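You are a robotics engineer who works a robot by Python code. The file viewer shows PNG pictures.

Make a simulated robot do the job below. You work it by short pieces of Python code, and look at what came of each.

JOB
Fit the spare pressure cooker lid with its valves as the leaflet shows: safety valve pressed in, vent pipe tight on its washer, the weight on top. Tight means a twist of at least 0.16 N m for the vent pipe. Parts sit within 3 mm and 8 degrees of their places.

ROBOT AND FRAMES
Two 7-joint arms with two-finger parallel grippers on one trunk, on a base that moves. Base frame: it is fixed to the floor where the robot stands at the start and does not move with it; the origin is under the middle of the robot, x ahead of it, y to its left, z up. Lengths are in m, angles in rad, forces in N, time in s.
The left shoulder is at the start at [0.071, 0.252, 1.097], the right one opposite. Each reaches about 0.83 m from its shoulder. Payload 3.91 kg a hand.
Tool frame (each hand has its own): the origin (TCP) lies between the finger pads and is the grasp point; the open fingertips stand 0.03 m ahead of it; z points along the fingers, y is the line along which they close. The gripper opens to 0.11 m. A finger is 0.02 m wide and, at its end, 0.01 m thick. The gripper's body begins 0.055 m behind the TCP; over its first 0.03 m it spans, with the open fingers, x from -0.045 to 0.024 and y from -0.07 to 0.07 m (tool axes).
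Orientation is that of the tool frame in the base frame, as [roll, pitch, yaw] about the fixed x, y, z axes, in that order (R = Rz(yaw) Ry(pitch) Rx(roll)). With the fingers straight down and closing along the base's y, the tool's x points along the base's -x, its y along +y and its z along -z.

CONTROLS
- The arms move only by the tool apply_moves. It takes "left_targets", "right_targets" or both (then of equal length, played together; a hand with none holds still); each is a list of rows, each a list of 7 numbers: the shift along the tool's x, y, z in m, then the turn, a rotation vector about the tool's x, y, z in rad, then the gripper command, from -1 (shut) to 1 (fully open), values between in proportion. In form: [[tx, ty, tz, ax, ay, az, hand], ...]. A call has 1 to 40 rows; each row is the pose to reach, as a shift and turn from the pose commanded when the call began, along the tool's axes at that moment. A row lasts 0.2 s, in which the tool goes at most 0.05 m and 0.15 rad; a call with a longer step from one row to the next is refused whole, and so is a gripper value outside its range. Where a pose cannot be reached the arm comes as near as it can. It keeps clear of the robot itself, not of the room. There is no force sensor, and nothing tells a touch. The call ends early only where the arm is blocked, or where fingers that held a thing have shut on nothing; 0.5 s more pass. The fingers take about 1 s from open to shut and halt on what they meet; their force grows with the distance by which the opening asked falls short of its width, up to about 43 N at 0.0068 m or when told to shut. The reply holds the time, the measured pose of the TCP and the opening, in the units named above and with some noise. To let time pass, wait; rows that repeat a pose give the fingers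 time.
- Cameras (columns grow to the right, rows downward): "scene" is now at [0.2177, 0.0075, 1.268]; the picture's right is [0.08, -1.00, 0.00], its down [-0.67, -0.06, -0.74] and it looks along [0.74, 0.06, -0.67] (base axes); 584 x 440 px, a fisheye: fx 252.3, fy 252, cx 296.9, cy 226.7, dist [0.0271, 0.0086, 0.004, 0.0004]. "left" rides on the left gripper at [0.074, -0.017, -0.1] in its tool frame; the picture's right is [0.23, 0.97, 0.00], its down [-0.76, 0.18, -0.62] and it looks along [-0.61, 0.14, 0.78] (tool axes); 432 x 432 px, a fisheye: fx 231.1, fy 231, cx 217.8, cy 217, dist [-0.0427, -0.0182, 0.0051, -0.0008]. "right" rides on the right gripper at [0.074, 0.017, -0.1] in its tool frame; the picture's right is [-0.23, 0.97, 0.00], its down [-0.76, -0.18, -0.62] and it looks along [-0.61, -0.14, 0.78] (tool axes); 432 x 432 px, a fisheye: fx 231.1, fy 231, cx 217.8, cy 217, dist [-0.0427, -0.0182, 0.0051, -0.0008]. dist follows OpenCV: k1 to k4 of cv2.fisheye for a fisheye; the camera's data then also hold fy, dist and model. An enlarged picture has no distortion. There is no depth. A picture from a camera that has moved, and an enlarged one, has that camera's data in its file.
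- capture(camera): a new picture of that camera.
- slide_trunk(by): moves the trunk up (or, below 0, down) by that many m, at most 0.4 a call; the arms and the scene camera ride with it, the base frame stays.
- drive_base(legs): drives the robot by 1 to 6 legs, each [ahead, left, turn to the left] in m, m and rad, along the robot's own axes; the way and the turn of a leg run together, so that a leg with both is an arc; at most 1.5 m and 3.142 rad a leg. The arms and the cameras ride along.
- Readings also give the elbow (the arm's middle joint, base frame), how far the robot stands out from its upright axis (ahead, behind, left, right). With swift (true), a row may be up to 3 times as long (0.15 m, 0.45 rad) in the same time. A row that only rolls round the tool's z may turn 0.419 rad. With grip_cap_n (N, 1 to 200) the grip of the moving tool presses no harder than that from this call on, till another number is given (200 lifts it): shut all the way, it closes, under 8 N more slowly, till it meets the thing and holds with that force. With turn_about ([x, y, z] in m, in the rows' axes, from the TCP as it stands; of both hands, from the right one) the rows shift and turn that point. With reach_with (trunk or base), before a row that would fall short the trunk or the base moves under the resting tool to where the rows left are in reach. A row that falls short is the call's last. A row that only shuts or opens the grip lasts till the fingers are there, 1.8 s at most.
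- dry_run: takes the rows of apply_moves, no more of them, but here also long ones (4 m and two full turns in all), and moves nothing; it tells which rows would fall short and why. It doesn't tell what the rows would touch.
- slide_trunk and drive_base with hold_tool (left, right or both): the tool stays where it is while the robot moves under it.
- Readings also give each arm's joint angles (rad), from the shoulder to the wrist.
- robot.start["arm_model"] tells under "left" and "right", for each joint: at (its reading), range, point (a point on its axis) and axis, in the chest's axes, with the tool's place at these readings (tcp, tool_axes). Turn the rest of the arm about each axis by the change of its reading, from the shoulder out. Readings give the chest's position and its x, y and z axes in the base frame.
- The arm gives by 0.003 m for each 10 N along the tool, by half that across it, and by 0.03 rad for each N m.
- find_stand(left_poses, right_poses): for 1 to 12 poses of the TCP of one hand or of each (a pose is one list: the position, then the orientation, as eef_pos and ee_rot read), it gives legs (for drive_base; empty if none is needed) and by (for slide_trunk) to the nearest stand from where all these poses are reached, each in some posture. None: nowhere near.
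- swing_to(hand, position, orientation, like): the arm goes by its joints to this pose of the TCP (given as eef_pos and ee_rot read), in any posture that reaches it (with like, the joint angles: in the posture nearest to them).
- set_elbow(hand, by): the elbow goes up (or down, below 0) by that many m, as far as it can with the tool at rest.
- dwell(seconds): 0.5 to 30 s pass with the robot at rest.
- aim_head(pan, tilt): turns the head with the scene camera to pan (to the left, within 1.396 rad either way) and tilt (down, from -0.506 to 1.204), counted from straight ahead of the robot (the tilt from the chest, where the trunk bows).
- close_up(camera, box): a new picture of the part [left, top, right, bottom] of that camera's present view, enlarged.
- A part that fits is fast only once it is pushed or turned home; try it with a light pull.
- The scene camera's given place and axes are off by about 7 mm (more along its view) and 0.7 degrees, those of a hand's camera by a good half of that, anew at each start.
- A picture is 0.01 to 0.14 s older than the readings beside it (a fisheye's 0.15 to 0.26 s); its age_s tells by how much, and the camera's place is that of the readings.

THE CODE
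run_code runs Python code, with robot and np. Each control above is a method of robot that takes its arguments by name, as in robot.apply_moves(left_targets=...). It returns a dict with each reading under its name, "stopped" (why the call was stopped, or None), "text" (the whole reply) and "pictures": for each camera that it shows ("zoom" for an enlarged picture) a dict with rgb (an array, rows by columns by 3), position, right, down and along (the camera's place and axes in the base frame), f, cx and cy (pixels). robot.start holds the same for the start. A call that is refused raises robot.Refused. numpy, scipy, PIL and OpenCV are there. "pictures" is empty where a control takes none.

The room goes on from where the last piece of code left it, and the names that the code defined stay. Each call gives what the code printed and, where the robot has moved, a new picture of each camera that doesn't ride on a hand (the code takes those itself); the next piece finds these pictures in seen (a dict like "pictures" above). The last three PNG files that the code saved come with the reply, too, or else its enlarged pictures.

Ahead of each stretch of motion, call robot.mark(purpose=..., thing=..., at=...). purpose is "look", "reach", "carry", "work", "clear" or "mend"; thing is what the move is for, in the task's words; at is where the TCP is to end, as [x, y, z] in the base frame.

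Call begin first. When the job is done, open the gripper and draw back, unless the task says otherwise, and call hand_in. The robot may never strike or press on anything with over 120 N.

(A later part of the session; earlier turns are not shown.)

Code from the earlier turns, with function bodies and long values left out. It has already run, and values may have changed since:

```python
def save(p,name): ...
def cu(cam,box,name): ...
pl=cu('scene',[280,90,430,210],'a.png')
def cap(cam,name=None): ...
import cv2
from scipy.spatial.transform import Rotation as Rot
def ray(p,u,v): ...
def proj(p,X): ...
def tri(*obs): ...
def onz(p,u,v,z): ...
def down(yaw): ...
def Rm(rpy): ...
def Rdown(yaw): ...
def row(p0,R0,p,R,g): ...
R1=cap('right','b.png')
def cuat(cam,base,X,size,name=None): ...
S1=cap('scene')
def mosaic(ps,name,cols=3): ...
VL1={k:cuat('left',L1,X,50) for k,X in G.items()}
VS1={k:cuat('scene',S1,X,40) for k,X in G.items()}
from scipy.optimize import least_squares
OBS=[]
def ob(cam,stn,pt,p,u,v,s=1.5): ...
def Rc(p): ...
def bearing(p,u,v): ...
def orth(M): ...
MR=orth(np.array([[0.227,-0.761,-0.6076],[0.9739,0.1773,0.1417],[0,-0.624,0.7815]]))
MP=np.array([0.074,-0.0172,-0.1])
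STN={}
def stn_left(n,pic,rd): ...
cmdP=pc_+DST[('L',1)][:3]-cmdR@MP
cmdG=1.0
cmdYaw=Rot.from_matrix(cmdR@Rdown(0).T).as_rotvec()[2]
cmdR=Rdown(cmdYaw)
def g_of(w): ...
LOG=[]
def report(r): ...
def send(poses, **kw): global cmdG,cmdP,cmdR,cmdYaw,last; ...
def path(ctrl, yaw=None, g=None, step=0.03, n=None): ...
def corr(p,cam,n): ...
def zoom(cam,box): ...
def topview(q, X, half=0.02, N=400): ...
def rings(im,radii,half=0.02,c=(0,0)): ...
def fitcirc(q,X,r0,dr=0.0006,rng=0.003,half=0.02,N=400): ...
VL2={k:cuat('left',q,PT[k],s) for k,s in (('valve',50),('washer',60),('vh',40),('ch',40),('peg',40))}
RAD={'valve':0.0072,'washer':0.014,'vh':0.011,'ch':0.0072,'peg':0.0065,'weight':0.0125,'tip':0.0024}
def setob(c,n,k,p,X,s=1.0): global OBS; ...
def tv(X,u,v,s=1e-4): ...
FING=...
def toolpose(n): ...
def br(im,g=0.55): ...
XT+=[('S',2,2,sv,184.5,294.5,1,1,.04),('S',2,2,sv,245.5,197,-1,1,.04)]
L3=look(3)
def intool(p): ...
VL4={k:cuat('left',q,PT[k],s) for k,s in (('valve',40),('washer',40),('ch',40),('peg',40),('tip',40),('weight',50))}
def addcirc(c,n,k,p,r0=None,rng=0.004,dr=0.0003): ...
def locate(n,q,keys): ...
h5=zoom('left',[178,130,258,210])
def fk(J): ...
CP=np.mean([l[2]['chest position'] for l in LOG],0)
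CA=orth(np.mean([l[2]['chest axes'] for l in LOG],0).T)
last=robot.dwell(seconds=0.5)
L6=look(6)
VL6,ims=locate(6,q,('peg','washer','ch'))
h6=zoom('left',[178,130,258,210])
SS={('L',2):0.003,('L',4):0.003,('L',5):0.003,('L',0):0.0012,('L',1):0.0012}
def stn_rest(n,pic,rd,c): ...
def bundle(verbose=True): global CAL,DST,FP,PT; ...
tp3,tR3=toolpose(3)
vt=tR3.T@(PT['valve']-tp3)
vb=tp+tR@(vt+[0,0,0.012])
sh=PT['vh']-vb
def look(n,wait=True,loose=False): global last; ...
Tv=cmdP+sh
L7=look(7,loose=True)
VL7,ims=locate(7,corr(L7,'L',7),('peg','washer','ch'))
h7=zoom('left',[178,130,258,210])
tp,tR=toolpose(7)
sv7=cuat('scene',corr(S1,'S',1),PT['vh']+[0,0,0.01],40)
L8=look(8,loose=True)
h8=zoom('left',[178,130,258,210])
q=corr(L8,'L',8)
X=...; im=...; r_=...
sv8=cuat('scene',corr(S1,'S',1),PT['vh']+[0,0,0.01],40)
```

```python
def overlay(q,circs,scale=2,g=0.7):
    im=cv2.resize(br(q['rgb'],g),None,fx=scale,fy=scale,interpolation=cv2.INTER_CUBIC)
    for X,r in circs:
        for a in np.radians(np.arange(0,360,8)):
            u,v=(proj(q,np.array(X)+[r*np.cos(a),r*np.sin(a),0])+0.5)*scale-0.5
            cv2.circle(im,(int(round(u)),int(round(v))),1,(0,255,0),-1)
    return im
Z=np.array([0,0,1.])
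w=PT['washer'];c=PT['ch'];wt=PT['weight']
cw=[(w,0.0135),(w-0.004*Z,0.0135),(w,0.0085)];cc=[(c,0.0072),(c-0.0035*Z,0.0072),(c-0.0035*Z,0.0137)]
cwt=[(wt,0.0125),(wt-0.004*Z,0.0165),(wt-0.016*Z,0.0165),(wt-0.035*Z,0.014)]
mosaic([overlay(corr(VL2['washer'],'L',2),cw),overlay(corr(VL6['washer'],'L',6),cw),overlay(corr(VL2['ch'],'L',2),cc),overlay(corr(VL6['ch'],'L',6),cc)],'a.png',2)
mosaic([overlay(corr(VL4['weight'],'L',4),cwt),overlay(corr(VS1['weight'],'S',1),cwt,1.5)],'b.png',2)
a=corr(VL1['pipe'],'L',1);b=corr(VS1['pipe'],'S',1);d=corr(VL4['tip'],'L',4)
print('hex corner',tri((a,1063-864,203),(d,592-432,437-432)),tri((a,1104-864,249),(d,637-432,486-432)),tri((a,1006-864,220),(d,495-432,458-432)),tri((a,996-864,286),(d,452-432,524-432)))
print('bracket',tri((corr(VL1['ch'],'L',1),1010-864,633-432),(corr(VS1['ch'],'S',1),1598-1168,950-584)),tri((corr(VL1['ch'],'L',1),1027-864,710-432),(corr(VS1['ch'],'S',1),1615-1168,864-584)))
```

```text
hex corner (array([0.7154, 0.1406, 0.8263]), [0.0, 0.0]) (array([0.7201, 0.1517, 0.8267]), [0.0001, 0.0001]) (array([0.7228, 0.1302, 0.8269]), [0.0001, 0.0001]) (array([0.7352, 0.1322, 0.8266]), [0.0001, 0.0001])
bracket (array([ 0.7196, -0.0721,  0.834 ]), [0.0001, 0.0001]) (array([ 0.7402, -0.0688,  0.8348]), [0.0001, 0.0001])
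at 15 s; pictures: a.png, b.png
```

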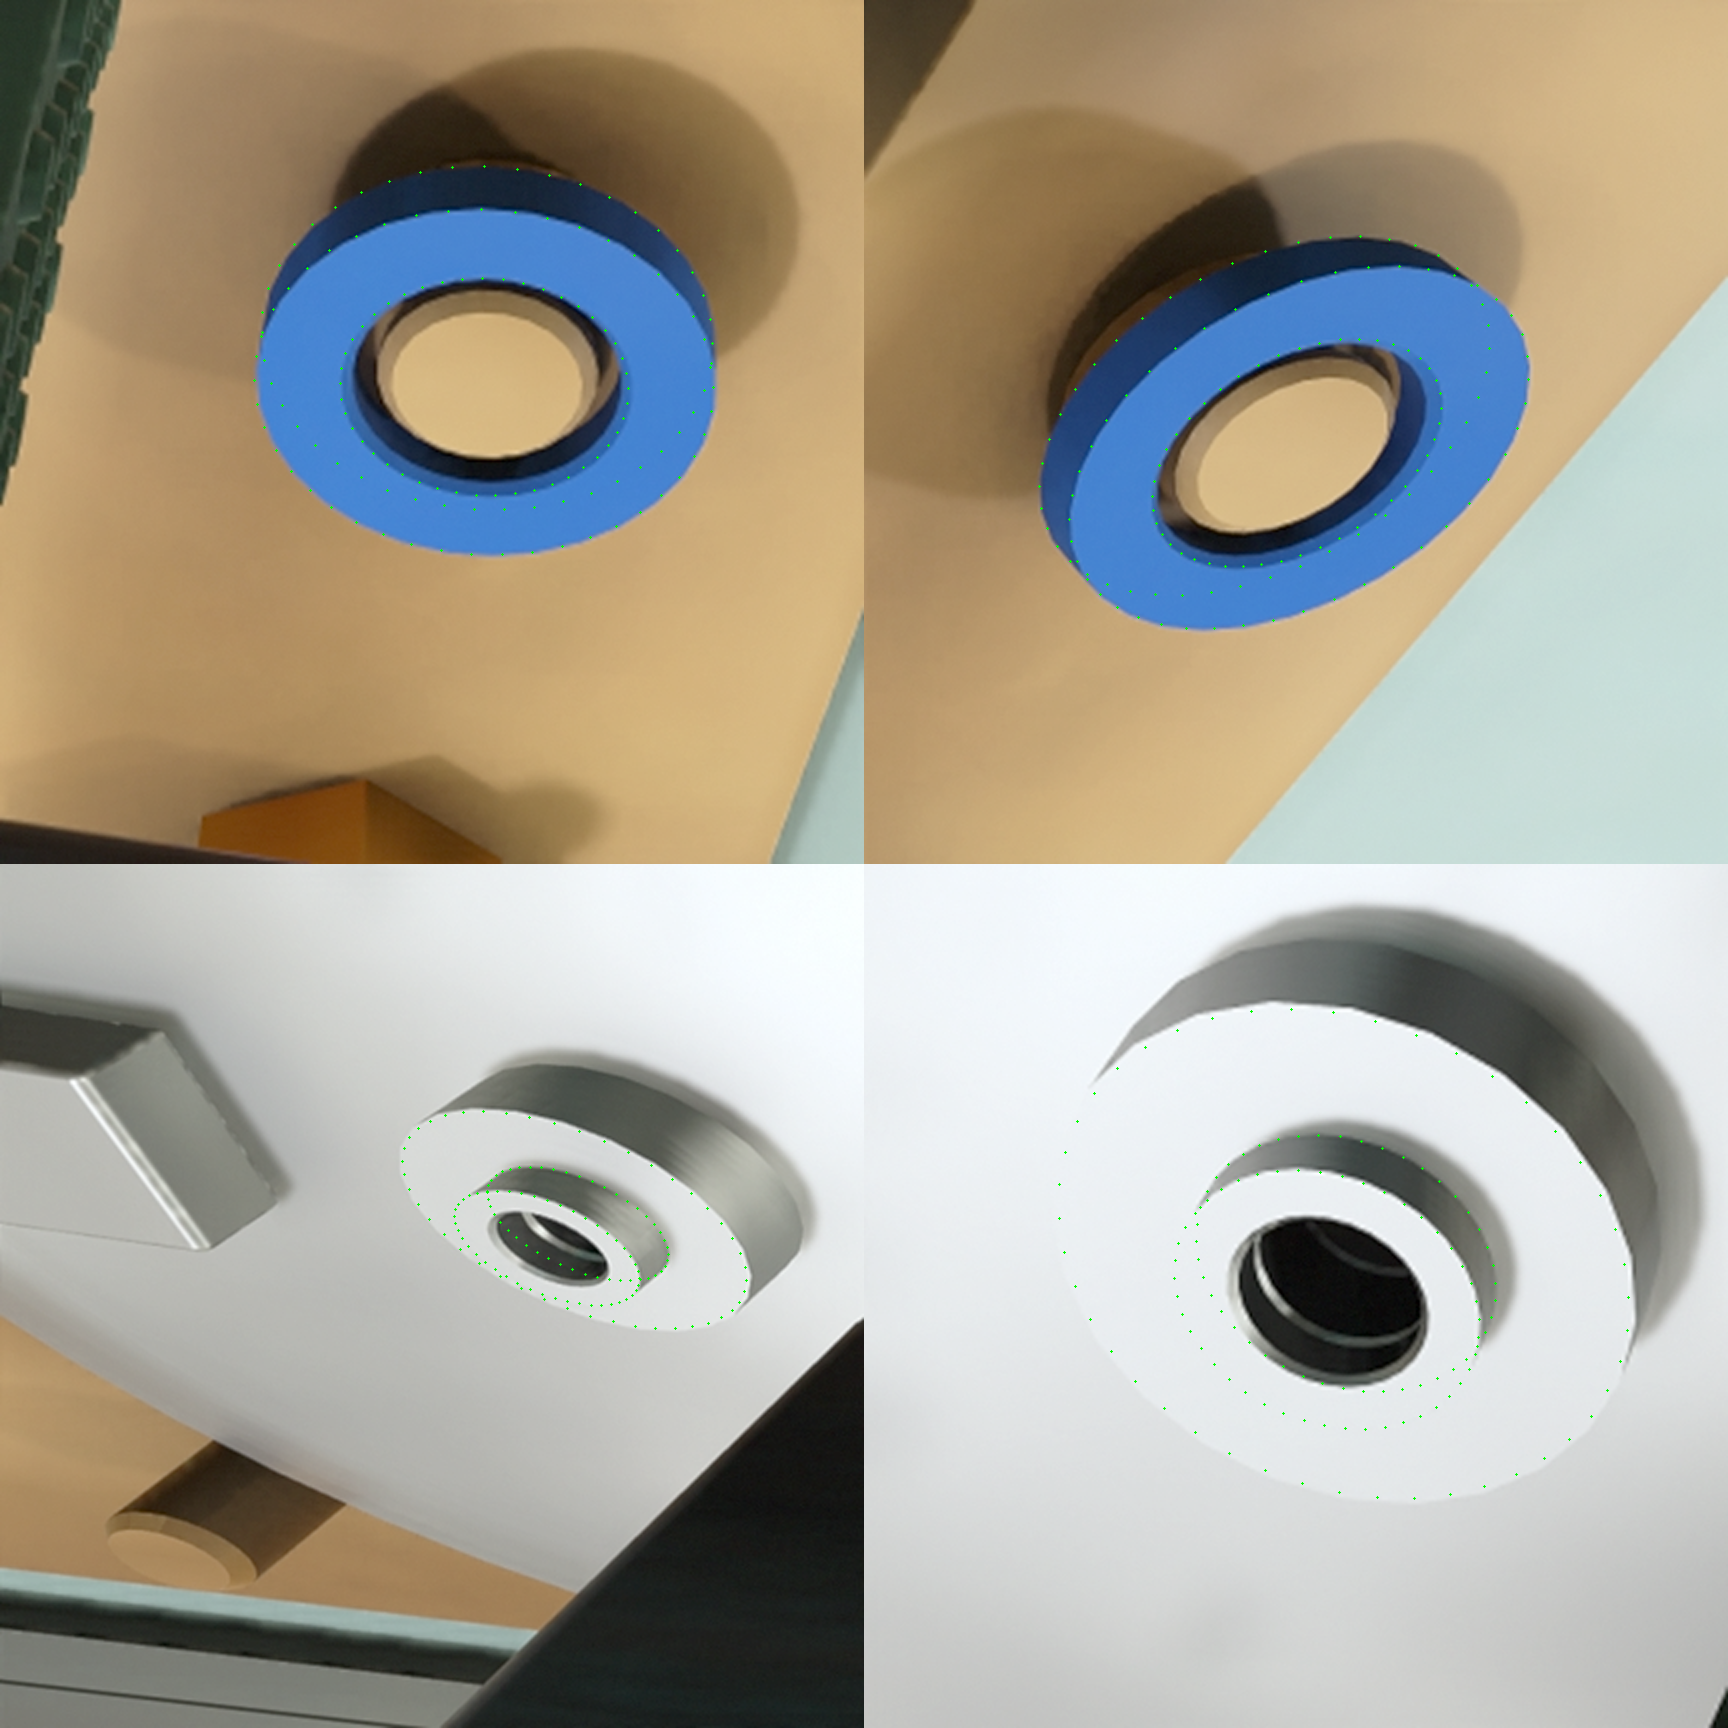

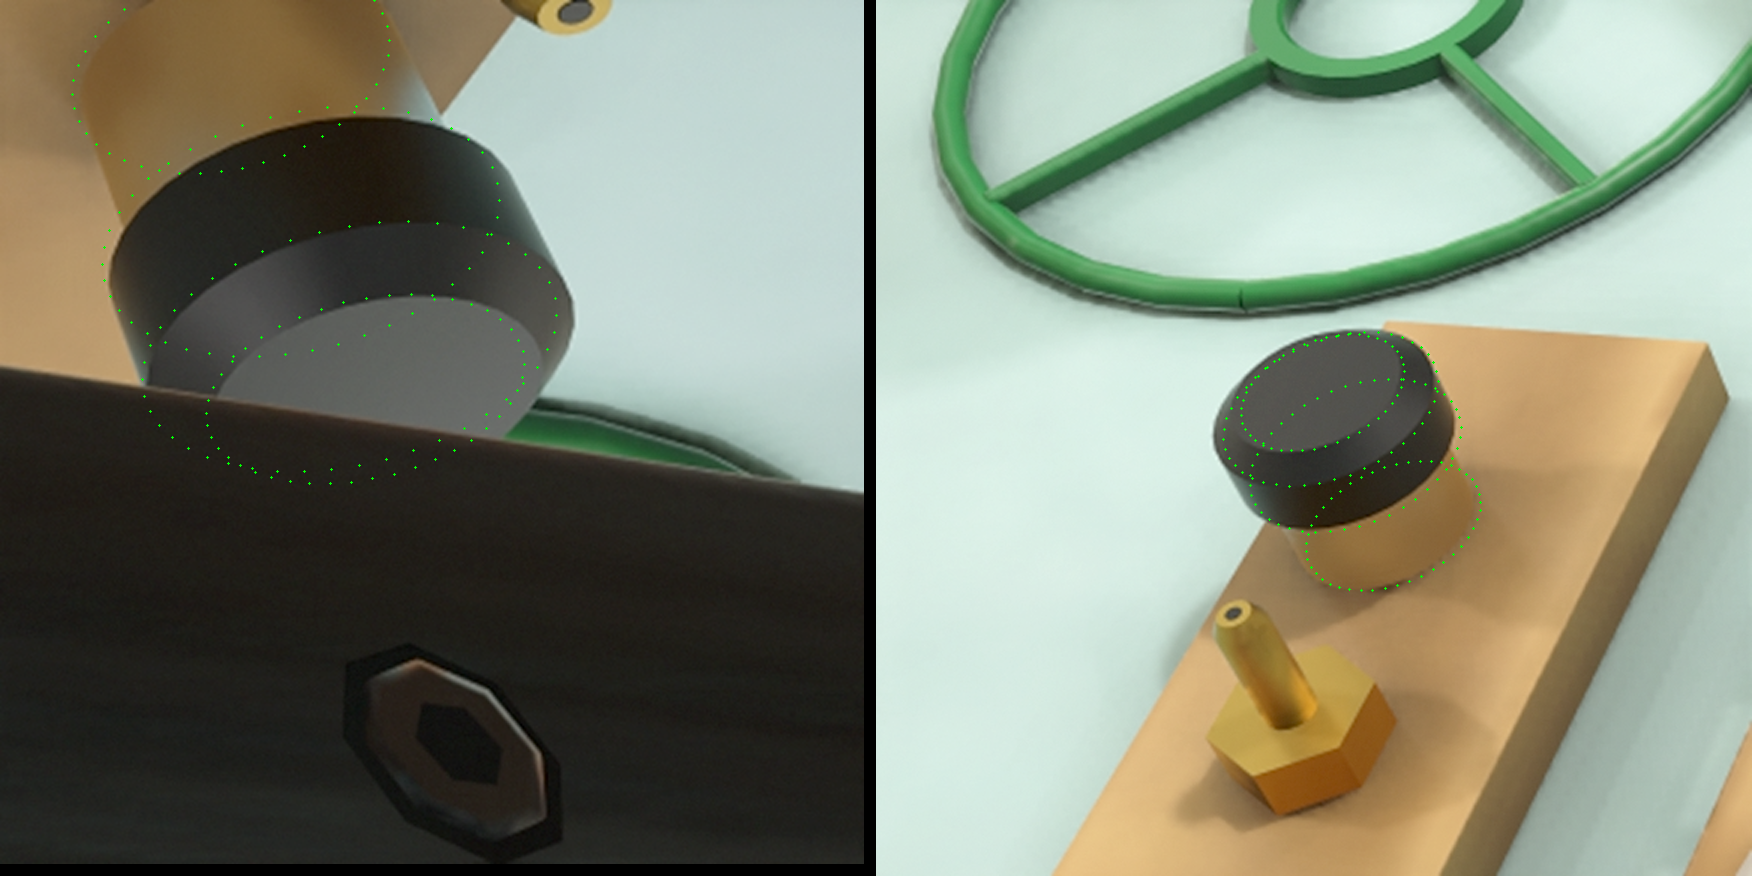

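```python
robot.mark(purpose='clear',thing='safety valve',at=Tv.tolist())
r=send([(Tv,cmdYaw,-1),(Tv,cmdYaw,g_of(0.042))])
T=PT['washer']+[0.0001,0.0005,0.03-0.0035]
robot.mark(purpose='reach',thing='washer',at=T.tolist())
A=cmdP.copy()
r=send(path([A+0.035*Z,A+0.045*Z,T+0.06*Z,T+0.04*Z,T],step=0.028))
L9=look(9);q=corr(L9,'L',9)
h9=zoom('left',[165,135,265,235])
ims=[addcirc('L',9,'washer',h9)]
VL9,i2=locate(9,q,('peg','ch'));ims+=i2
VL9['tip']=cuat('left',q,PT['tip']-0.02*Z,60);VL9['vh']=cuat('left',q,PT['vh']+0.004*Z,44)
bundle(False);tp,tR=toolpose(9);print('err',tp-cmdP,'washer in tool',tR.T@(PT['washer']-tp))
mosaic([br(h9['rgb'],.7),VL9['vh'],VL9['tip']]+ims,'a.png')
```

```text
t 15.4 cmd [0.6963 0.0127 0.8679] yaw 0.147 err mm [-0.5  1.2 -1. ] rot mrad [4.5 0.7 2. ] open 0.0427 J [-0.656, 2.457, 0.962, 2.023, 1.705, -1.133, 1.216] chest 1.1077 stop None
t 17.7 cmd [0.6685 0.1336 0.8531] yaw 0.147 err mm [-0.1 -1.2 -0.2] rot mrad [2.6 0.4 2. ] open 0.0427 J [-0.614, 2.11, 0.86, 2.053, 1.616, -1.18, 0.934] chest 1.1072 stop None
fk err [-1.6 -0.  -0.2]
washer L 9 [ 0.62 -0.27  0.  ] 13.55
peg L 9 [ 0.65 -1.05  0.  ] 5.65
ch L 9 [ 0.62 -0.23  0.  ] 4.73
err [-0.0002  0.0003 -0.0003] washer in tool [-0.0001 -0.001   0.026 ]
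at 18 s; pictures: scene, a.png
```

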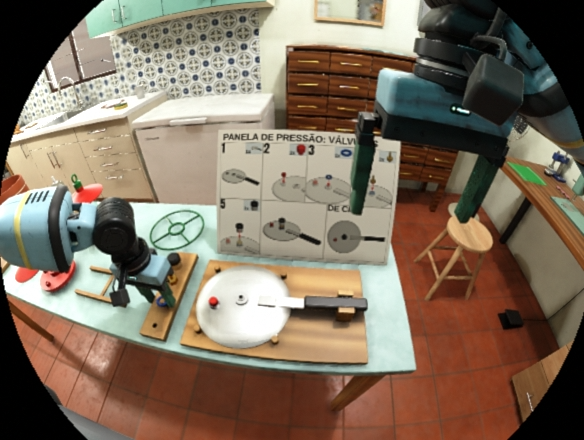

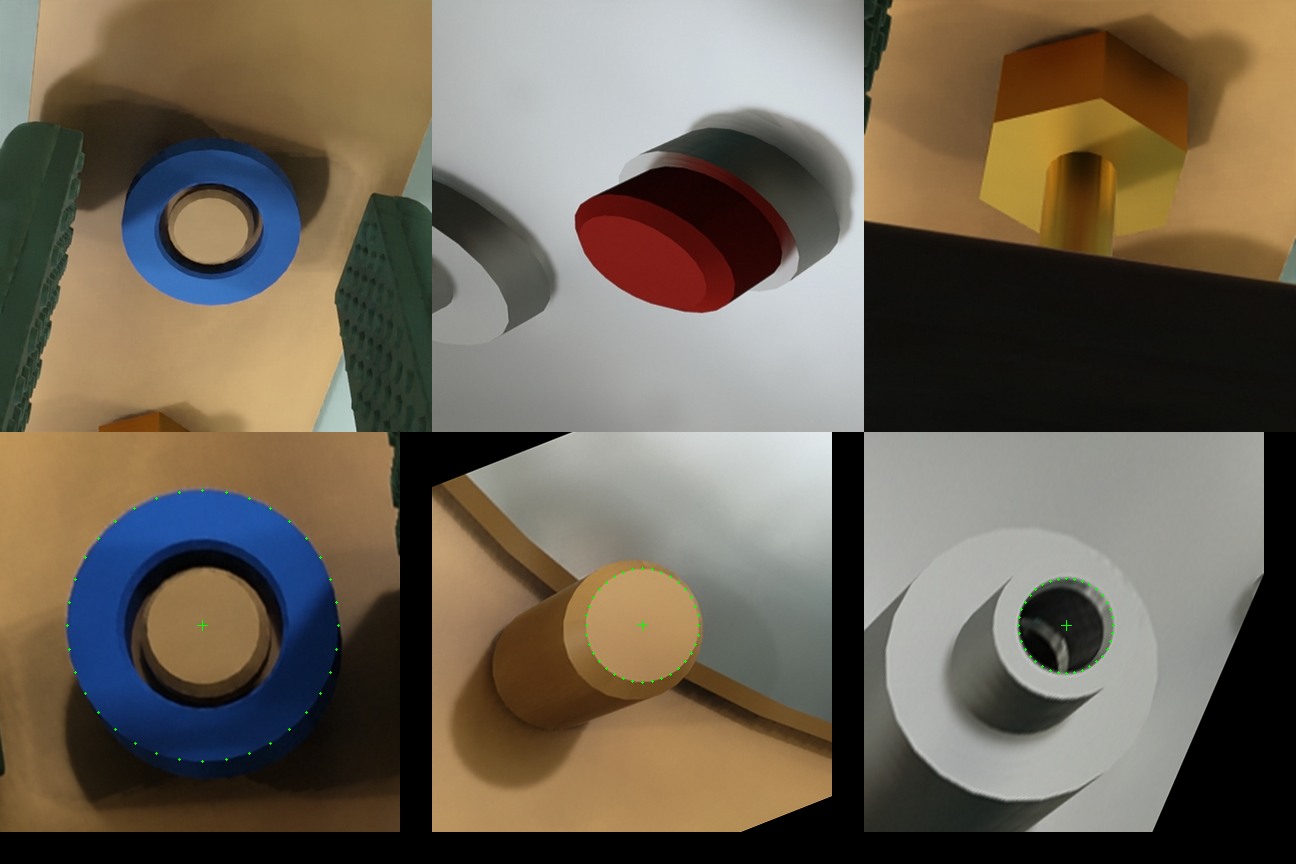

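```python
A=cmdP+[0.0001,-0.0008,0]
r=send([(A,cmdYaw,g_of(0.034)),(A,cmdYaw,-1)],grip_cap_n=20)
assert 0.023<r['left_opening']<0.029
h10=zoom('left',[165,135,265,235])
print(fitcirc(intool(h10),[0,0,-0.026],0.0135,0.0003)[:2])
T=PT['ch']+[0,0,0.036]
robot.mark(purpose='carry',thing='washer',at=(PT['ch']+[0,0,0.0265]).tolist())
ps=path([A+0.05*Z,A+0.07*Z,T+0.05*Z,T+0.035*Z,T],step=0.03)
print(np.array([p[0] for p in ps]))
r=send(ps)
L11=look(11);q=corr(L11,'L',11)
h11=zoom('left',[175,135,255,215])
Xw,rw,iw=fitcirc(intool(h11),[0,0,-0.026],0.0135,0.0003);print(Xw,rw)
VL11,ims=locate(11,q,('peg',))
VL11['tip']=cuat('left',q,PT['tip']-0.01*Z,40);VL11['vh']=cuat('left',q,PT['vh']+0.01*Z,44)
sv11=cuat('scene',corr(S1,'S',1),PT['ch']+[0,0,0.01],40)
mosaic([br(h11['rgb'],.7),VL11['tip'],VL11['vh'],iw]+ims+[topview(corr(h11,'L',11),PT['ch'])],'a.png');save(sv11,'b.png')
```

```text
t 19.7 cmd [0.6686 0.1328 0.8531] yaw 0.147 err mm [-0.2 -0.8  0.3] rot mrad [2.6 0.4 2. ] open 0.0261 J [-0.613, 2.11, 0.86, 2.054, 1.618, -1.18, 0.935] chest 1.1072 stop None
(array([-0.0001, -0.0001, -0.026 ]), np.float64(0.013475))
[[ 0.6686  0.1327  0.8633]
 [ 0.6695  0.1301  0.88  ]
 [ 0.6738  0.1172  0.8971]
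 [ 0.6813  0.0948  0.9074]
 [ 0.69    0.0685  0.9126]
 [ 0.6991  0.0412  0.9144]
 [ 0.708   0.0145  0.9132]
 [ 0.7161 -0.0097  0.9087]
 [ 0.7223 -0.0284  0.899 ]
 [ 0.7246 -0.0353  0.8841]
 [ 0.7247 -0.0357  0.8738]]
t 22.4 cmd [ 0.7247 -0.0357  0.8738] yaw 0.147 err mm [-1.6  0.1 -1.1] rot mrad [2.6 0.4 2. ] open 0.0261 J [-0.812, 2.562, 1.176, 1.899, 1.677, -1.264, 1.265] chest 1.1076 stop None
fk err [-1.2  0.7 -0.7]
[-0.0001 -0.0001 -0.026 ] 0.013475
peg L 11 [-0.43 -0.7   0.  ] 5.6
at 23 s; pictures: scene, a.png, b.png
```

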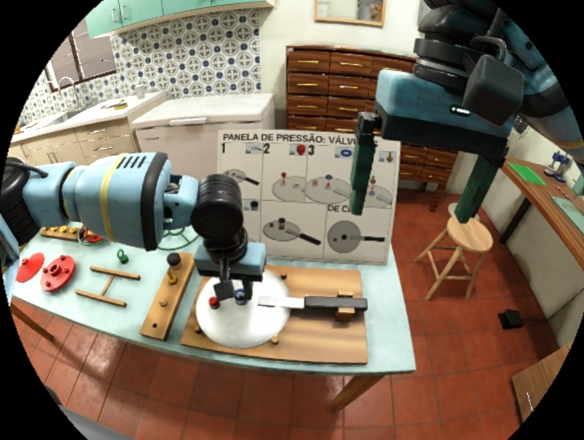

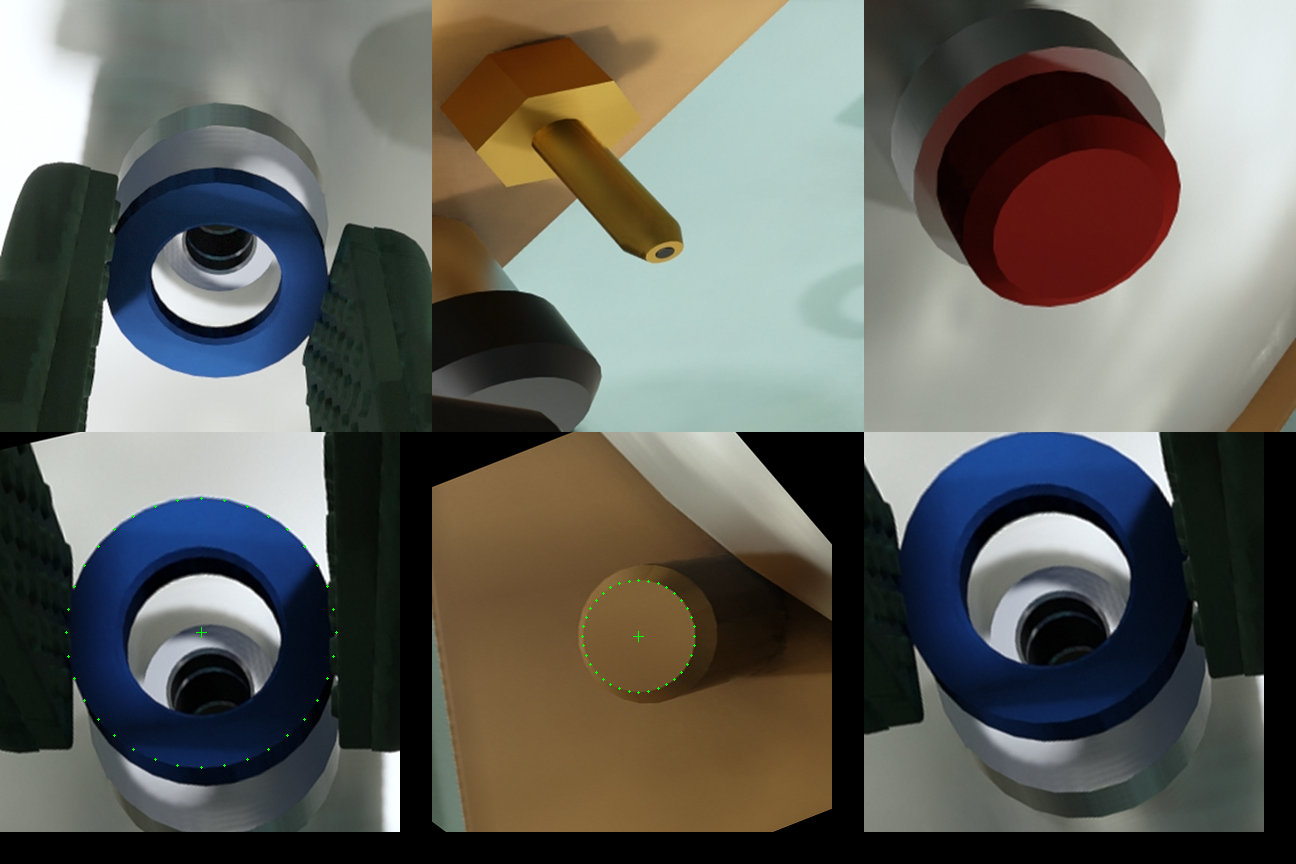

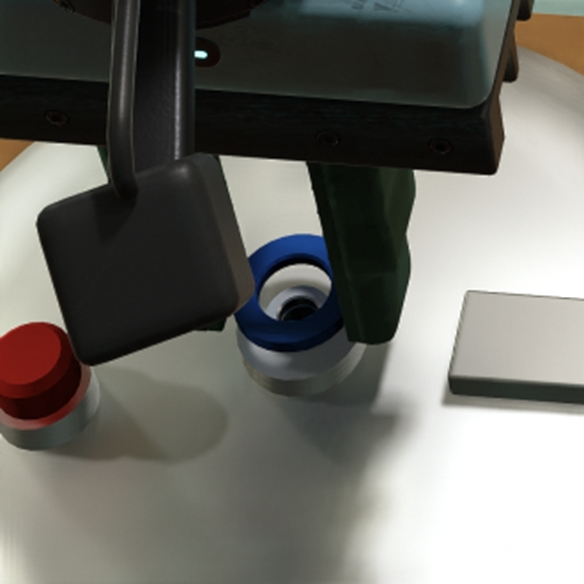

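```python
setob('L',11,'ch',h11,tv(PT['ch'],203.5,205.5));ob('L',11,'tip',VL11['tip'],664.5-432,252.5,1)
PT['vtop']=PT['vh']+0.012*Z;RAD['vtop']=0.007
i1=addcirc('L',11,'vtop',VL11['vh'],dr=0.00012);i2=addcirc('L',9,'vtop',VL9['vh'],dr=0.00012)
bundle();tp,tR=toolpose(11)
wb=tp+tR@[0.0001,-0.0001,0.030];sh=PT['ch']-0.0035*Z-wb;print('err',tp-cmdP,'shift',sh)
assert np.abs(sh-[-0.0005,-0.0003,-0.0095]).max()<0.0012
Tw=cmdP+sh
r=send([(Tw+d*Z,cmdYaw,-1) for d in (0.007,0.004,0.0015,-0.0005)])
L12=look(12);q=corr(L12,'L',12)
h12=zoom('left',[175,135,255,215])
print(fitcirc(intool(h12),[0,0,-0.026],0.0135,0.0003)[:2],fitcirc(intool(h12),[0,0,-0.0265],0.00475,0.00012)[:2])
sv12=cuat('scene',corr(S1,'S',1),PT['ch']+[0,0,0.01],40)
mosaic([br(h12['rgb'],.7),sv12],'a.png');mosaic([i1,i2],'b.png')
```

```text
vtop L 11 [-0.77  0.08  0.  ] 7.18
vtop L 9 [-0.82  1.1   0.  ] 6.96
  res ('R', 1, 'weight') [1.399  4.6794]
chi2 105.9559641004289 dof 169 L [ 0.0018 -0.0002  0.0049  0.0016 -0.0009  0.0027]
c1 [0.5851 0.1505 0.8148]
c1l [0.5852 0.1505 0.7985]
c2 [0.5942 0.0913 0.8142]
c2l [0.5942 0.0915 0.7987]
c3 [0.8196 0.1254 0.8167]
ch [ 0.7245 -0.0358  0.8379]
peg [0.6374 0.0283 0.8272]
tip [0.7278 0.1419 0.8517]
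valve [0.614  0.1245 0.826 ]
vh [0.6968 0.0126 0.8364]
vtop [0.6965 0.0134 0.8481]
washer [0.6685 0.1329 0.8267]
weight [0.7716 0.1573 0.8498]
err [0.0003 0.0003 0.0001] shift [-0.0004 -0.0004 -0.0095]
t 23.9 cmd [ 0.7244 -0.0361  0.8638] yaw 0.147 err mm [-0.3 -0.1  2. ] rot mrad [ 0.9 -1.9 -1. ] open 0.0261 J [-0.845, 2.562, 1.189, 1.897, 1.649, -1.264, 1.274] chest 1.1081 stop None
fk err [-0.5 -0.2  1. ]
(array([-0.0001, -0.0001, -0.026 ]), np.float64(0.013475)) (array([-0.0007,  0.001 , -0.0265]), np.float64(0.00468))
at 24 s; pictures: scene, a.png, b.png
```

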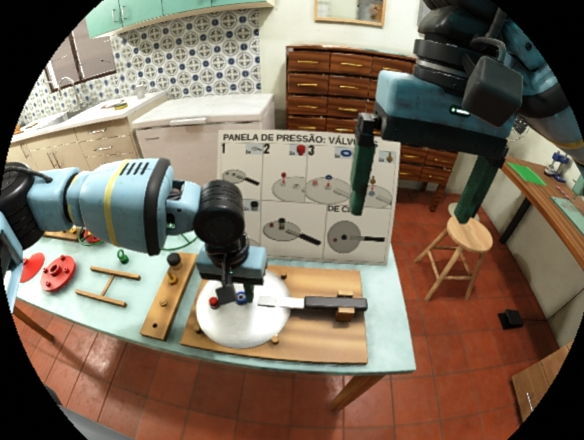

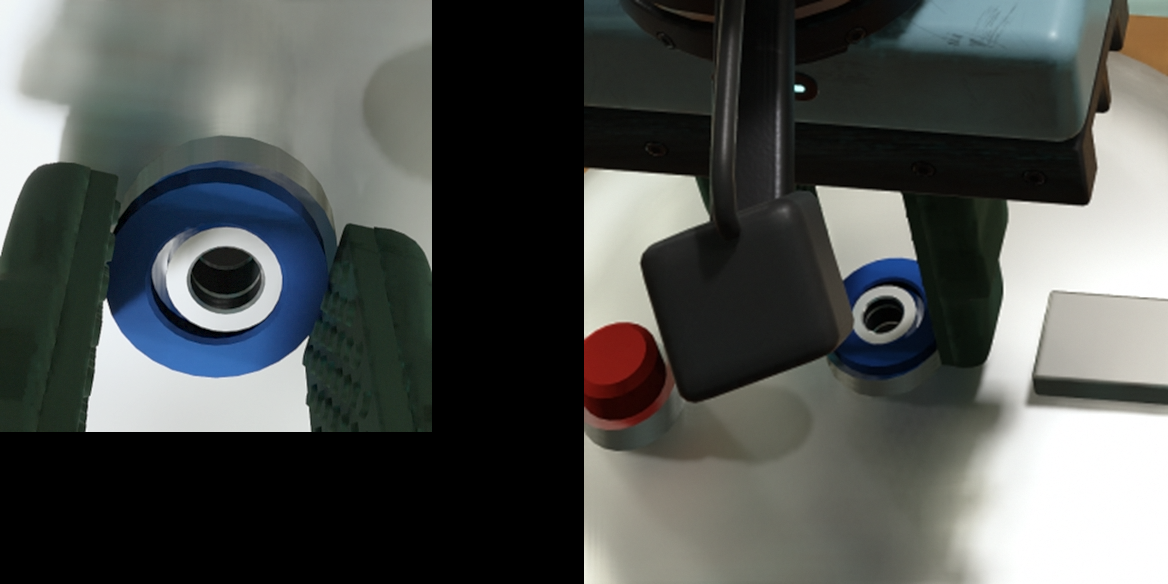

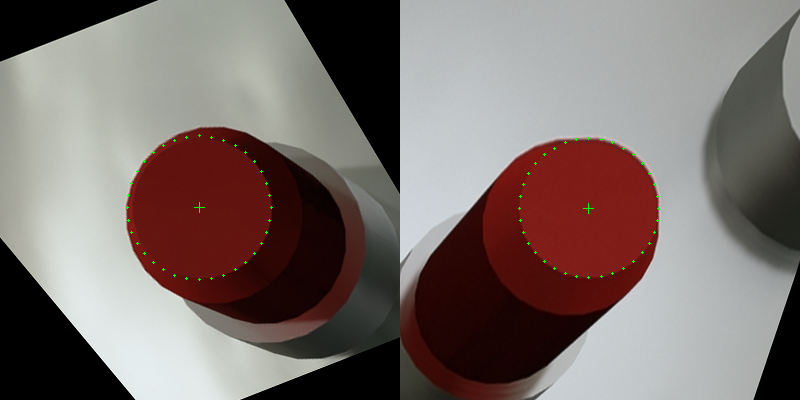

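```python
print('leaflet top-left',tri((corr(pl,'S',0),26,158),(corr(S1,'S',1),219,129)))
A=cmdP+[-0.0001,0.0008,0.0007]
robot.mark(purpose='clear',thing='washer',at=A.tolist())
r=send([(A,cmdYaw,-1),(A,cmdYaw,g_of(0.038))])
T=np.array([0.7277,0.1420,0.8478])
robot.mark(purpose='reach',thing='vent pipe',at=T.tolist())
ps=path([A+0.045*Z,A+0.06*Z,T+0.075*Z,T+0.075*Z,T+0.05*Z,T],step=0.032)
print(np.array([p[0] for p in ps]))
r=send(ps)
L13=look(13);q=corr(L13,'L',13)
h13=zoom('left',[165,135,265,235])
VL13,ims=locate(13,q,('peg','ch','vtop'))
sv13=cuat('scene',corr(S1,'S',1),PT['ch'],40)
rv13=cuat('right',corr(R1,'R',1),PT['ch'],24)
mosaic([br(h13['rgb'],.7),VL13['ch'],rv13]+ims,'a.png');save(sv13,'b.png')
```

```text
leaflet top-left (array([0.993 , 0.1032, 1.0669]), [0.0008, 0.0008])
t 25.0 cmd [ 0.7243 -0.0353  0.8645] yaw 0.147 err mm [-0.1 -0.8 -0.3] rot mrad [ 0.6  0.1 -2. ] open 0.0379 J [-0.845, 2.559, 1.185, 1.899, 1.648, -1.262, 1.272] chest 1.108 stop None
[[ 0.7243 -0.035   0.8757]
 [ 0.7244 -0.0291  0.8931]
 [ 0.7248 -0.0093  0.9066]
 [ 0.7253  0.0181  0.9137]
 [ 0.7259  0.0487  0.9171]
 [ 0.7265  0.0803  0.9176]
 [ 0.7271  0.1108  0.914 ]
 [ 0.7276  0.1352  0.9007]
 [ 0.7277  0.1416  0.8776]
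 [ 0.7277  0.142   0.8591]
 [ 0.7277  0.142   0.8478]]
t 27.7 cmd [0.7277 0.142  0.8478] yaw 0.147 err mm [-1.3 -1.  -0.3] rot mrad [ 0.6  0.1 -1. ] open 0.0379 J [-0.831, 2.185, 1.098, 1.812, 1.625, -1.258, 0.819] chest 1.1085 stop None
fk err [-1.  -0.3 -1.3]
peg L 13 [-0.05 -1.07  0.  ] 5.65
ch L 13 [ 0.3 -0.9  0. ] 4.66
vtop L 13 [ 0.13 -0.7   0.  ] 7.02
at 28 s; pictures: scene, a.png, b.png
```

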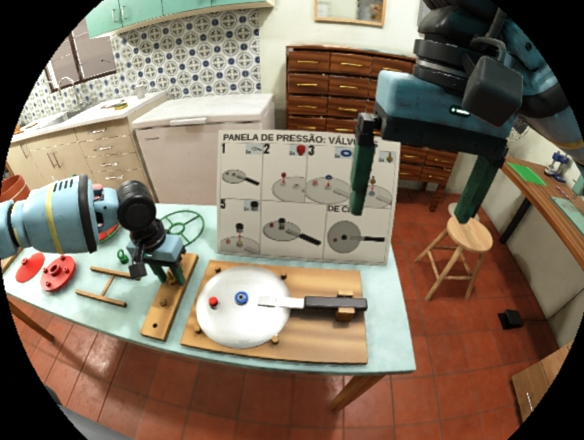

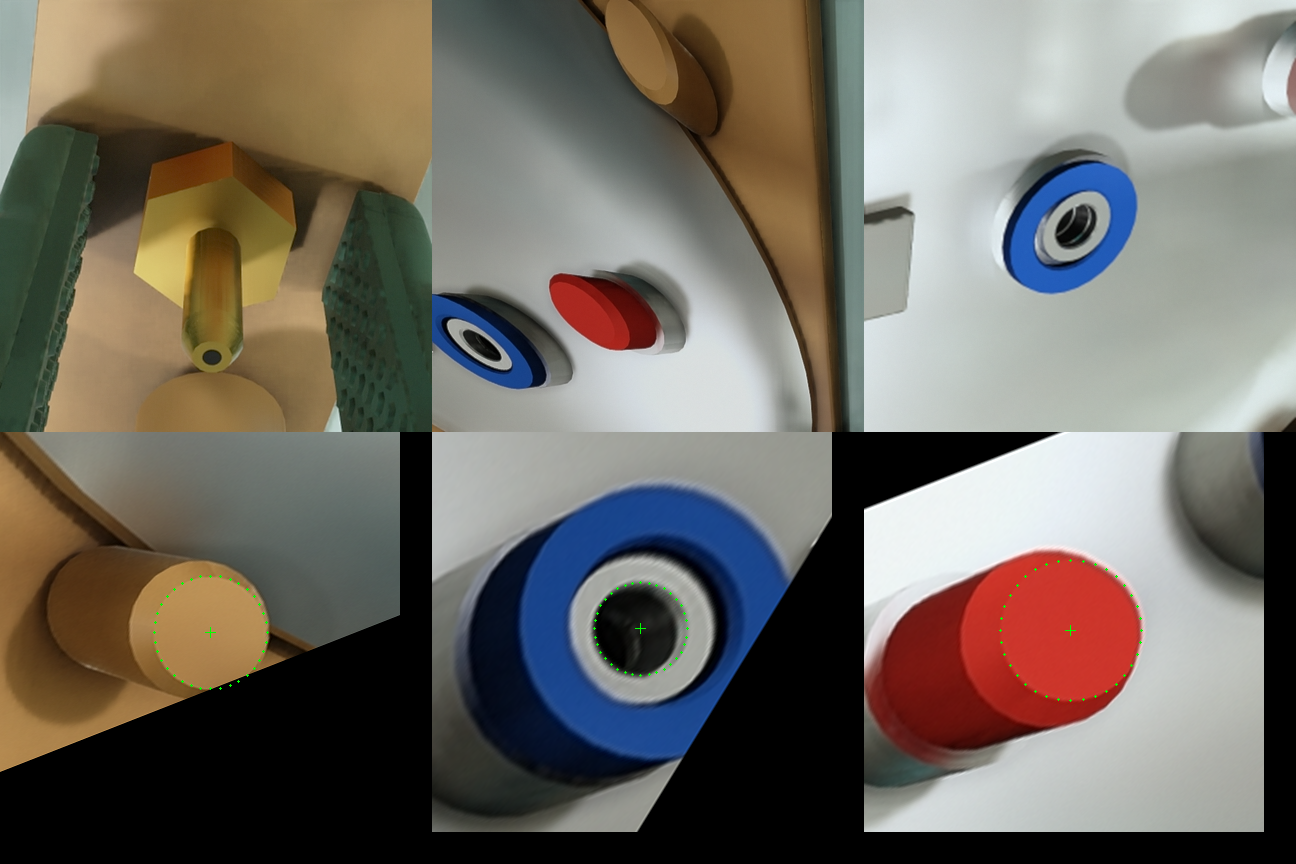

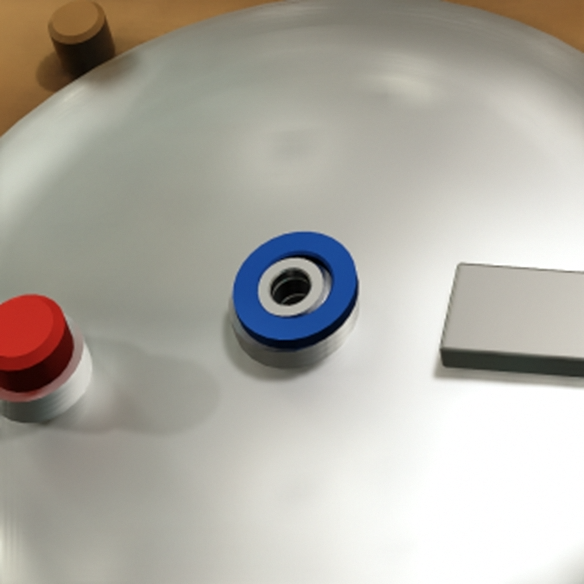

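```python
ob('L',13,'tip',h13,211.5,357.5,1)
bundle(False);tp,tR=toolpose(13);print('err',tp-cmdP,'tip in tool',tR.T@(PT['tip']-tp))
ims=[]
for p,c,n in ((sv13,'S',1),(rv13,'R',1),(VL13['ch'],'L',13)):
    qq=corr(p,c,n)
    Xc,rc,_=fitcirc(qq,PT['ch'],0.0072,0.00012);Xw,rw,im=fitcirc(qq,PT['ch']+0.0005*Z,0.0135,0.00012)
    d=PT['ch']-qq['position'];print(c,'washer-collar',(Xw-Xc)*1000,'slope',d[:2]/-d[2]);ims.append(rings(im,[rc],c=Xc-PT['ch']))
zh=-(tp[2]-0.8267)
C=np.array([onz(intool(h13),u,v,zh) for u,v in ((230,178),(296,228),(280,293),(134,272),(146,201))]);print(C*1000)
print('yaw',np.arctan2(*(C[2]-C[1])[[1,0]]),np.arctan2(*(C[3]-C[4])[[1,0]]),C[1:].mean(0))
ims.append(rings(topview(intool(h13),[0,0,zh]),[0.0124]))
mosaic(ims,'a.png',4)
# reach check for the pre-turned wrist and the whole screwing turn
Tp=PT['ch']+[0,0,0.0005+0.0325]
rows=[row(cmdP,cmdR,Tp+0.03*Z,Rdown(1.65),-1)]+[row(cmdP,cmdR,Tp,Rdown(y),-1) for y in (1.65,0.5,-0.5,-1.5,-2.5,-3.5,-4.0)]
print(robot.dry_run(left_targets=rows)['text'])
```

```text
err [ 0.0001  0.0002 -0.0004] tip in tool [-0.     -0.0004 -0.0045]
S washer-collar [ 0.275 -1.05   0.5  ] slope [0.5442 0.379 ]
R washer-collar [ 0.375 -1.075  0.5  ] slope [0.2459 0.5613]
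L washer-collar [ 0.2 -0.7  0.5] slope [ 0.6212 -1.4497]
[[-11.9888  -0.7143 -20.7124]
 [ -6.3108  10.3864 -20.7124]
 [  5.2234  11.0728 -20.7124]
 [  6.4185 -11.1907 -20.7124]
 [ -5.8116 -11.4857 -20.7124]]
yaw 0.059434841562822756 0.02411844938580088 [-0.0001 -0.0003 -0.0207]
left hand would fall short: row 7, 8 (row 7: joint 2, 7 at its end (1 is at the shoulder); short by 0.002 m and 0.89 rad; another posture of the arm reaches the last pose; with reach_with the robot looks for a place from which the rows are in reach)
at 28 s; pictures: scene, a.png
```

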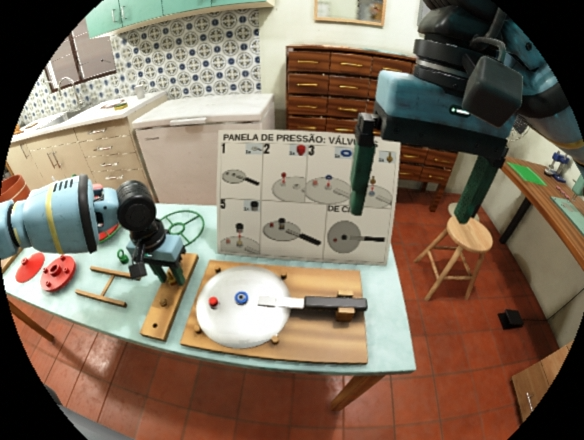

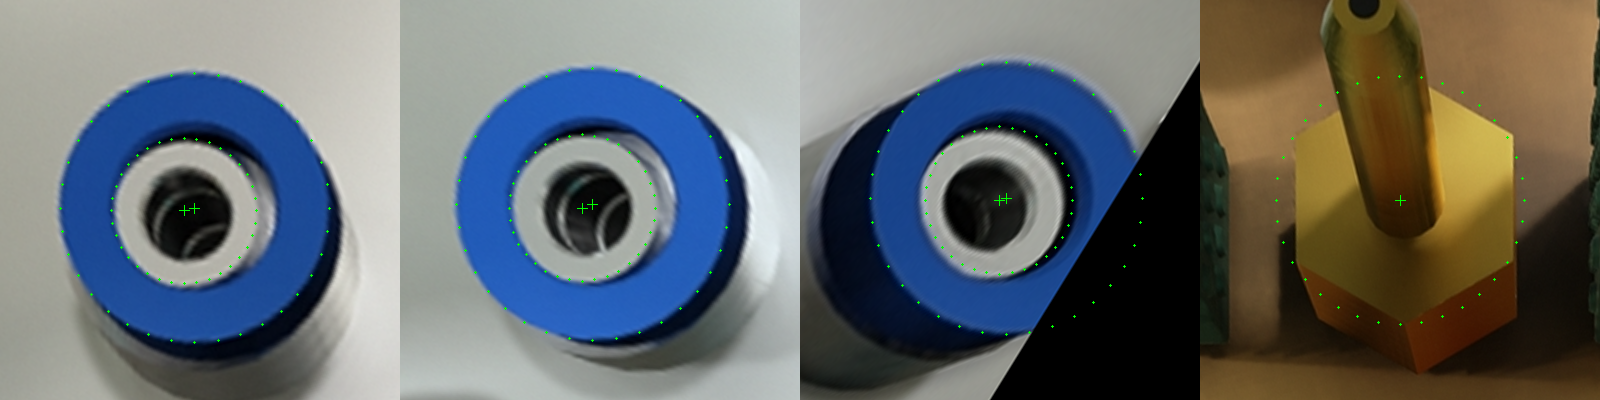

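```python
def send(poses,**kw):
    global cmdP,cmdR,cmdG,cmdYaw,last
    rows=[[float(v) for v in list(cmdR.T@(np.array(p)-cmdP))+[0,0,-(y-cmdYaw),g]] for p,y,g in poses]
    r=robot.apply_moves(left_targets=rows,**kw)
    cmdP=np.array(poses[-1][0],float);cmdYaw=poses[-1][1];cmdR=Rdown(cmdYaw);cmdG=poses[-1][2];last=r
    LOG.append((cmdP.copy(),cmdYaw,{k:v for k,v in r.items() if k not in('pictures','text')}))
    report(r)
    if r['stopped']: print(r['text'])
    return r
rows=[list(cmdR.T@(Tp-cmdP))+[0,0,-(y-cmdYaw),-1] for y in (1.65,0.5,-0.5,-1.5,-2.5,-3.5,-4.0)]
print(robot.dry_run(left_targets=rows)['text'])
A=cmdP+[0.00005,-0.0004,0]
r=send([(A,cmdYaw,g_of(0.03)),(A,cmdYaw,-1)],grip_cap_n=200)
assert 0.018<r['left_opening']<0.023
T=PT['ch']+[0,0,0.048]
robot.mark(purpose='carry',thing='vent pipe',at=(PT['ch']+[0,0,0.04]).tolist())
ps=path([A+0.06*Z,A+0.085*Z,T+0.045*Z,T+0.03*Z,T],n=15)
y0=cmdYaw;inc=np.array([0,0,0.05,0.11,0.145,0.145,0.145,0.145,0.145,0.145,0.145,0.145,0.11,0.06,0.01])
ps=[(p,y0+y,g) for (p,_,g),y in zip(ps,np.cumsum(inc))]
print(np.array([np.r_[p[0],p[1]] for p in ps]))
r=send(ps)
L14=look(14);q=corr(L14,'L',14)
h14=zoom('left',[165,135,265,235])
sv14=cuat('scene',corr(S1,'S',1),PT['ch']+0.01*Z,40)
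rv14=cuat('right',corr(R1,'R',1),PT['ch']+0.01*Z,26)
mosaic([br(h14['rgb'],.7),L14,rv14,sv14],'a.png',2)
```

```text
every row is in reach
t 29.1 cmd [0.7278 0.1416 0.8478] yaw 0.147 err mm [-1.3 -0.8 -0.3] rot mrad [ 0.6  0.1 -1. ] open 0.0234 J [-0.829, 2.187, 1.098, 1.812, 1.625, -1.258, 0.819] chest 1.1085 stop None
Traceback (most recent call last):
  File "code33", line 15, in <module>
    assert 0.018<r['left_opening']<0.023
           ^^^^^^^^^^^^^^^^^^^^^^^^^^^^^
AssertionError
at 29 s; pictures: scene
```

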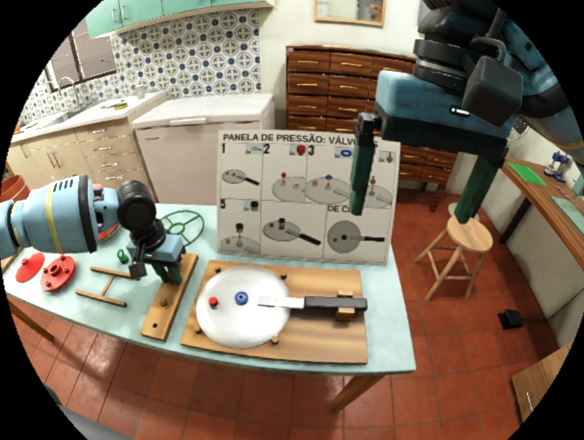

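```python
last=robot.dwell(seconds=0.5);report(last)
h13b=zoom('left',[165,135,265,235])
mosaic([br(h13['rgb'],.7),br(h13b['rgb'],.7),rings(br(topview(intool(h13b),[0,0,zh]),.7),[0.0127])],'a.png')
```

```text
t 29.6 cmd [0.7278 0.1416 0.8478] yaw 0.147 err mm [-1.3 -0.8 -0.3] rot mrad [ 0.6  0.1 -1. ] open 0.0234 J [-0.829, 2.187, 1.098, 1.812, 1.625, -1.258, 0.819] chest 1.1085 stop None
at 30 s; pictures: scene, a.png
```

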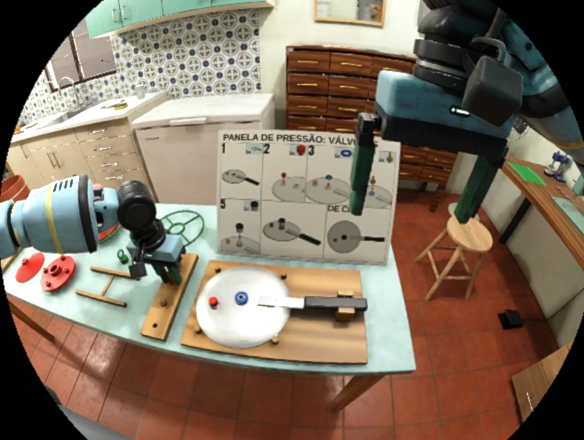

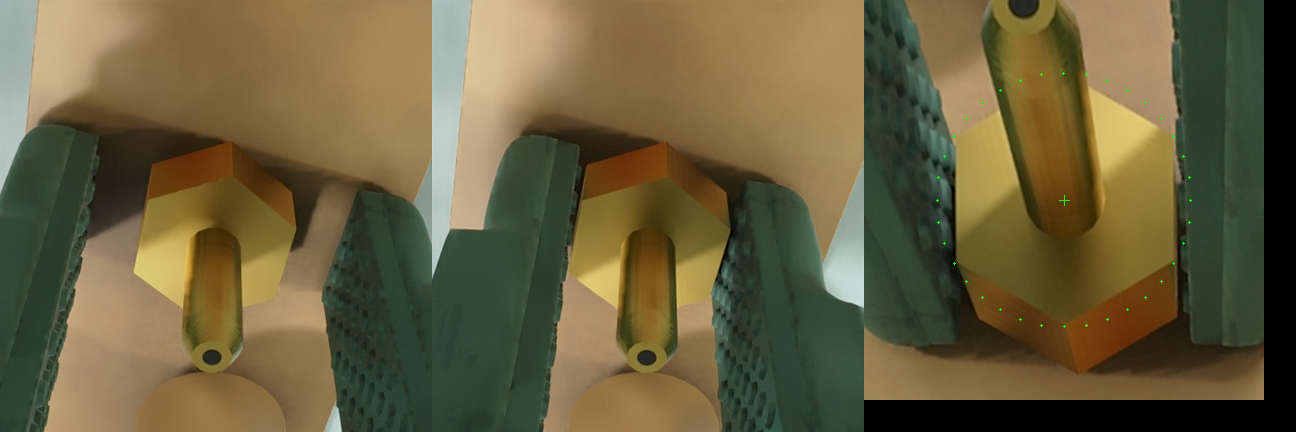

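```python
c1_=zoom('left',[180,162,220,202]);c2_=zoom('left',[212,170,252,210])
s_=cuat('scene',corr(S1,'S',1),PT['tip']-0.025*Z,40)
mosaic([cv2.resize(br(c['rgb'],.6),None,fx=1.35,fy=1.35,interpolation=cv2.INTER_CUBIC) for c in (c1_,c2_)]+[br(s_['rgb'],.6)],'a.png')
for h in (h13,h13b): print(fitcirc(intool(h),[0,0,0.0045],0.0015,0.0003,0.002,half=0.008)[:2])
print(last['text'])
```

```text
(array([-0.    , -0.0004,  0.0045]), np.float64(0.0012000000000000001))
(array([-0.0001, -0.0001,  0.0045]), np.float64(0.0012100000000000001))
time: 29.6
left_eef_pos: [0.7264, 0.1408, 0.8475]
left_ee_rot: [3.141, 0.0, -2.996]
left_opening: 0.0234
left_joint angles: [-0.829, 2.187, 1.098, 1.812, 1.625, -1.258, 0.819]
left_elbow: [0.4783, 0.2992, 1.128]
right_eef_pos: [0.7045, -0.2724, 1.1445]
right_ee_rot: [3.141, 0.0, -2.998]
right_opening: 0.11
right_joint angles: [2.365, 0.415, -1.162, 1.766, -1.192, 2.009, -1.651]
right_elbow: [0.6941, -0.548, 1.1943]
trunk travel left (down, up): [-0.361, 0.153]
robot x, y, heading: [0.2738, -0.2385, 0.143]
stands out: [0.557, 0.303, 0.586, 0.432]
chest position: [0.326, -0.2361, 1.1085]
chest axes: [[0.8572, 0.1259, -0.4993], [-0.1453, 0.9894, 0.0], [0.494, 0.0726, 0.8664]]
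head pan, tilt: [0.084, 0.738]
at 30 s; pictures: a.png
```

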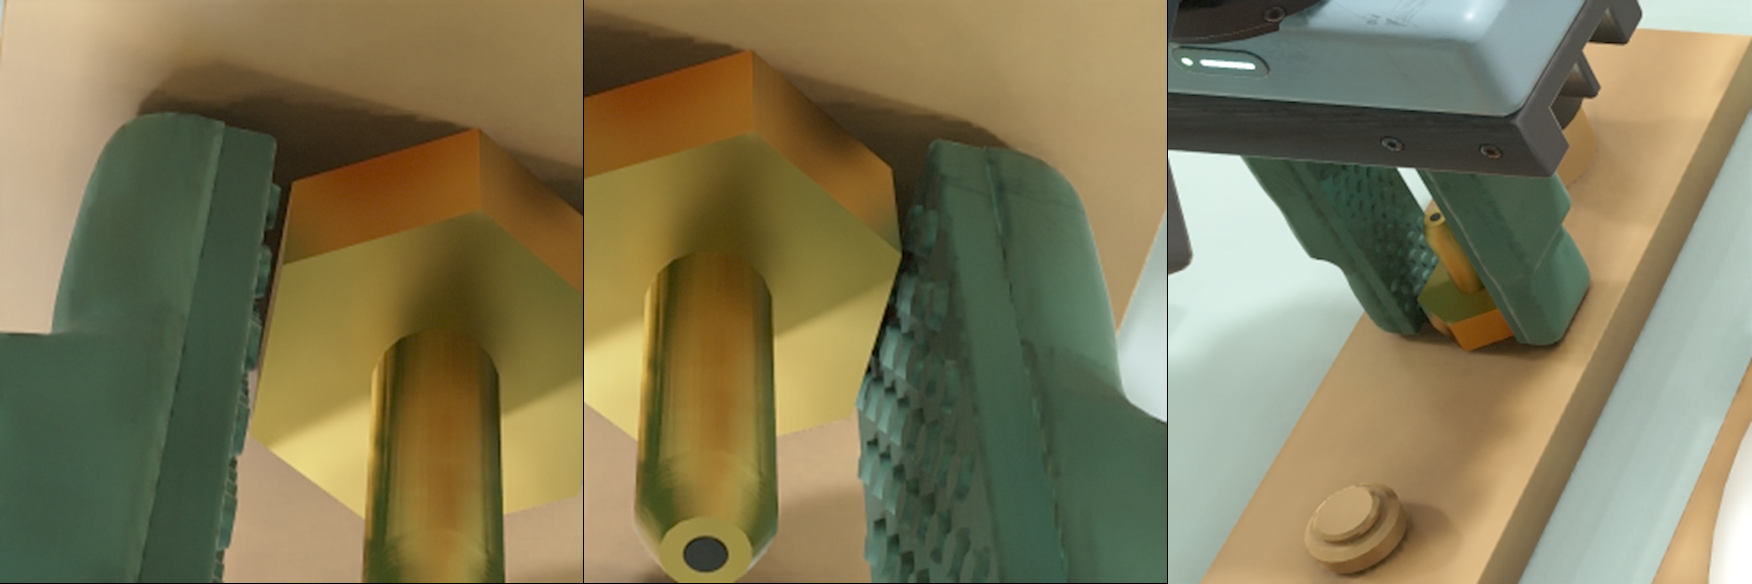

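```python
robot.mark(purpose='carry',thing='vent pipe',at=(PT['ch']+[0,0,0.04]).tolist())
A=cmdP.copy()
r=send([(A+d*Z,cmdYaw,-1) for d in (0.005,0.016,0.032)])
h=zoom('left',[165,135,265,235])
Xt,rt,it=fitcirc(intool(h),[0,0,0.0045],0.0012,0.0002,0.002,half=0.008);print(Xt,rt)
mosaic([br(h['rgb'],.7),it],'a.png')
```

```text
t 30.6 cmd [0.7278 0.1416 0.8798] yaw 0.147 err mm [ 0.3 -0.7  0.6] rot mrad [ 0.9 -1.9 -2. ] open 0.0234 J [-0.773, 2.173, 1.133, 1.826, 1.667, -1.33, 0.812] chest 1.1061 stop None
[-0.0001 -0.0001  0.0045] 0.00121
at 31 s; pictures: scene, a.png
```

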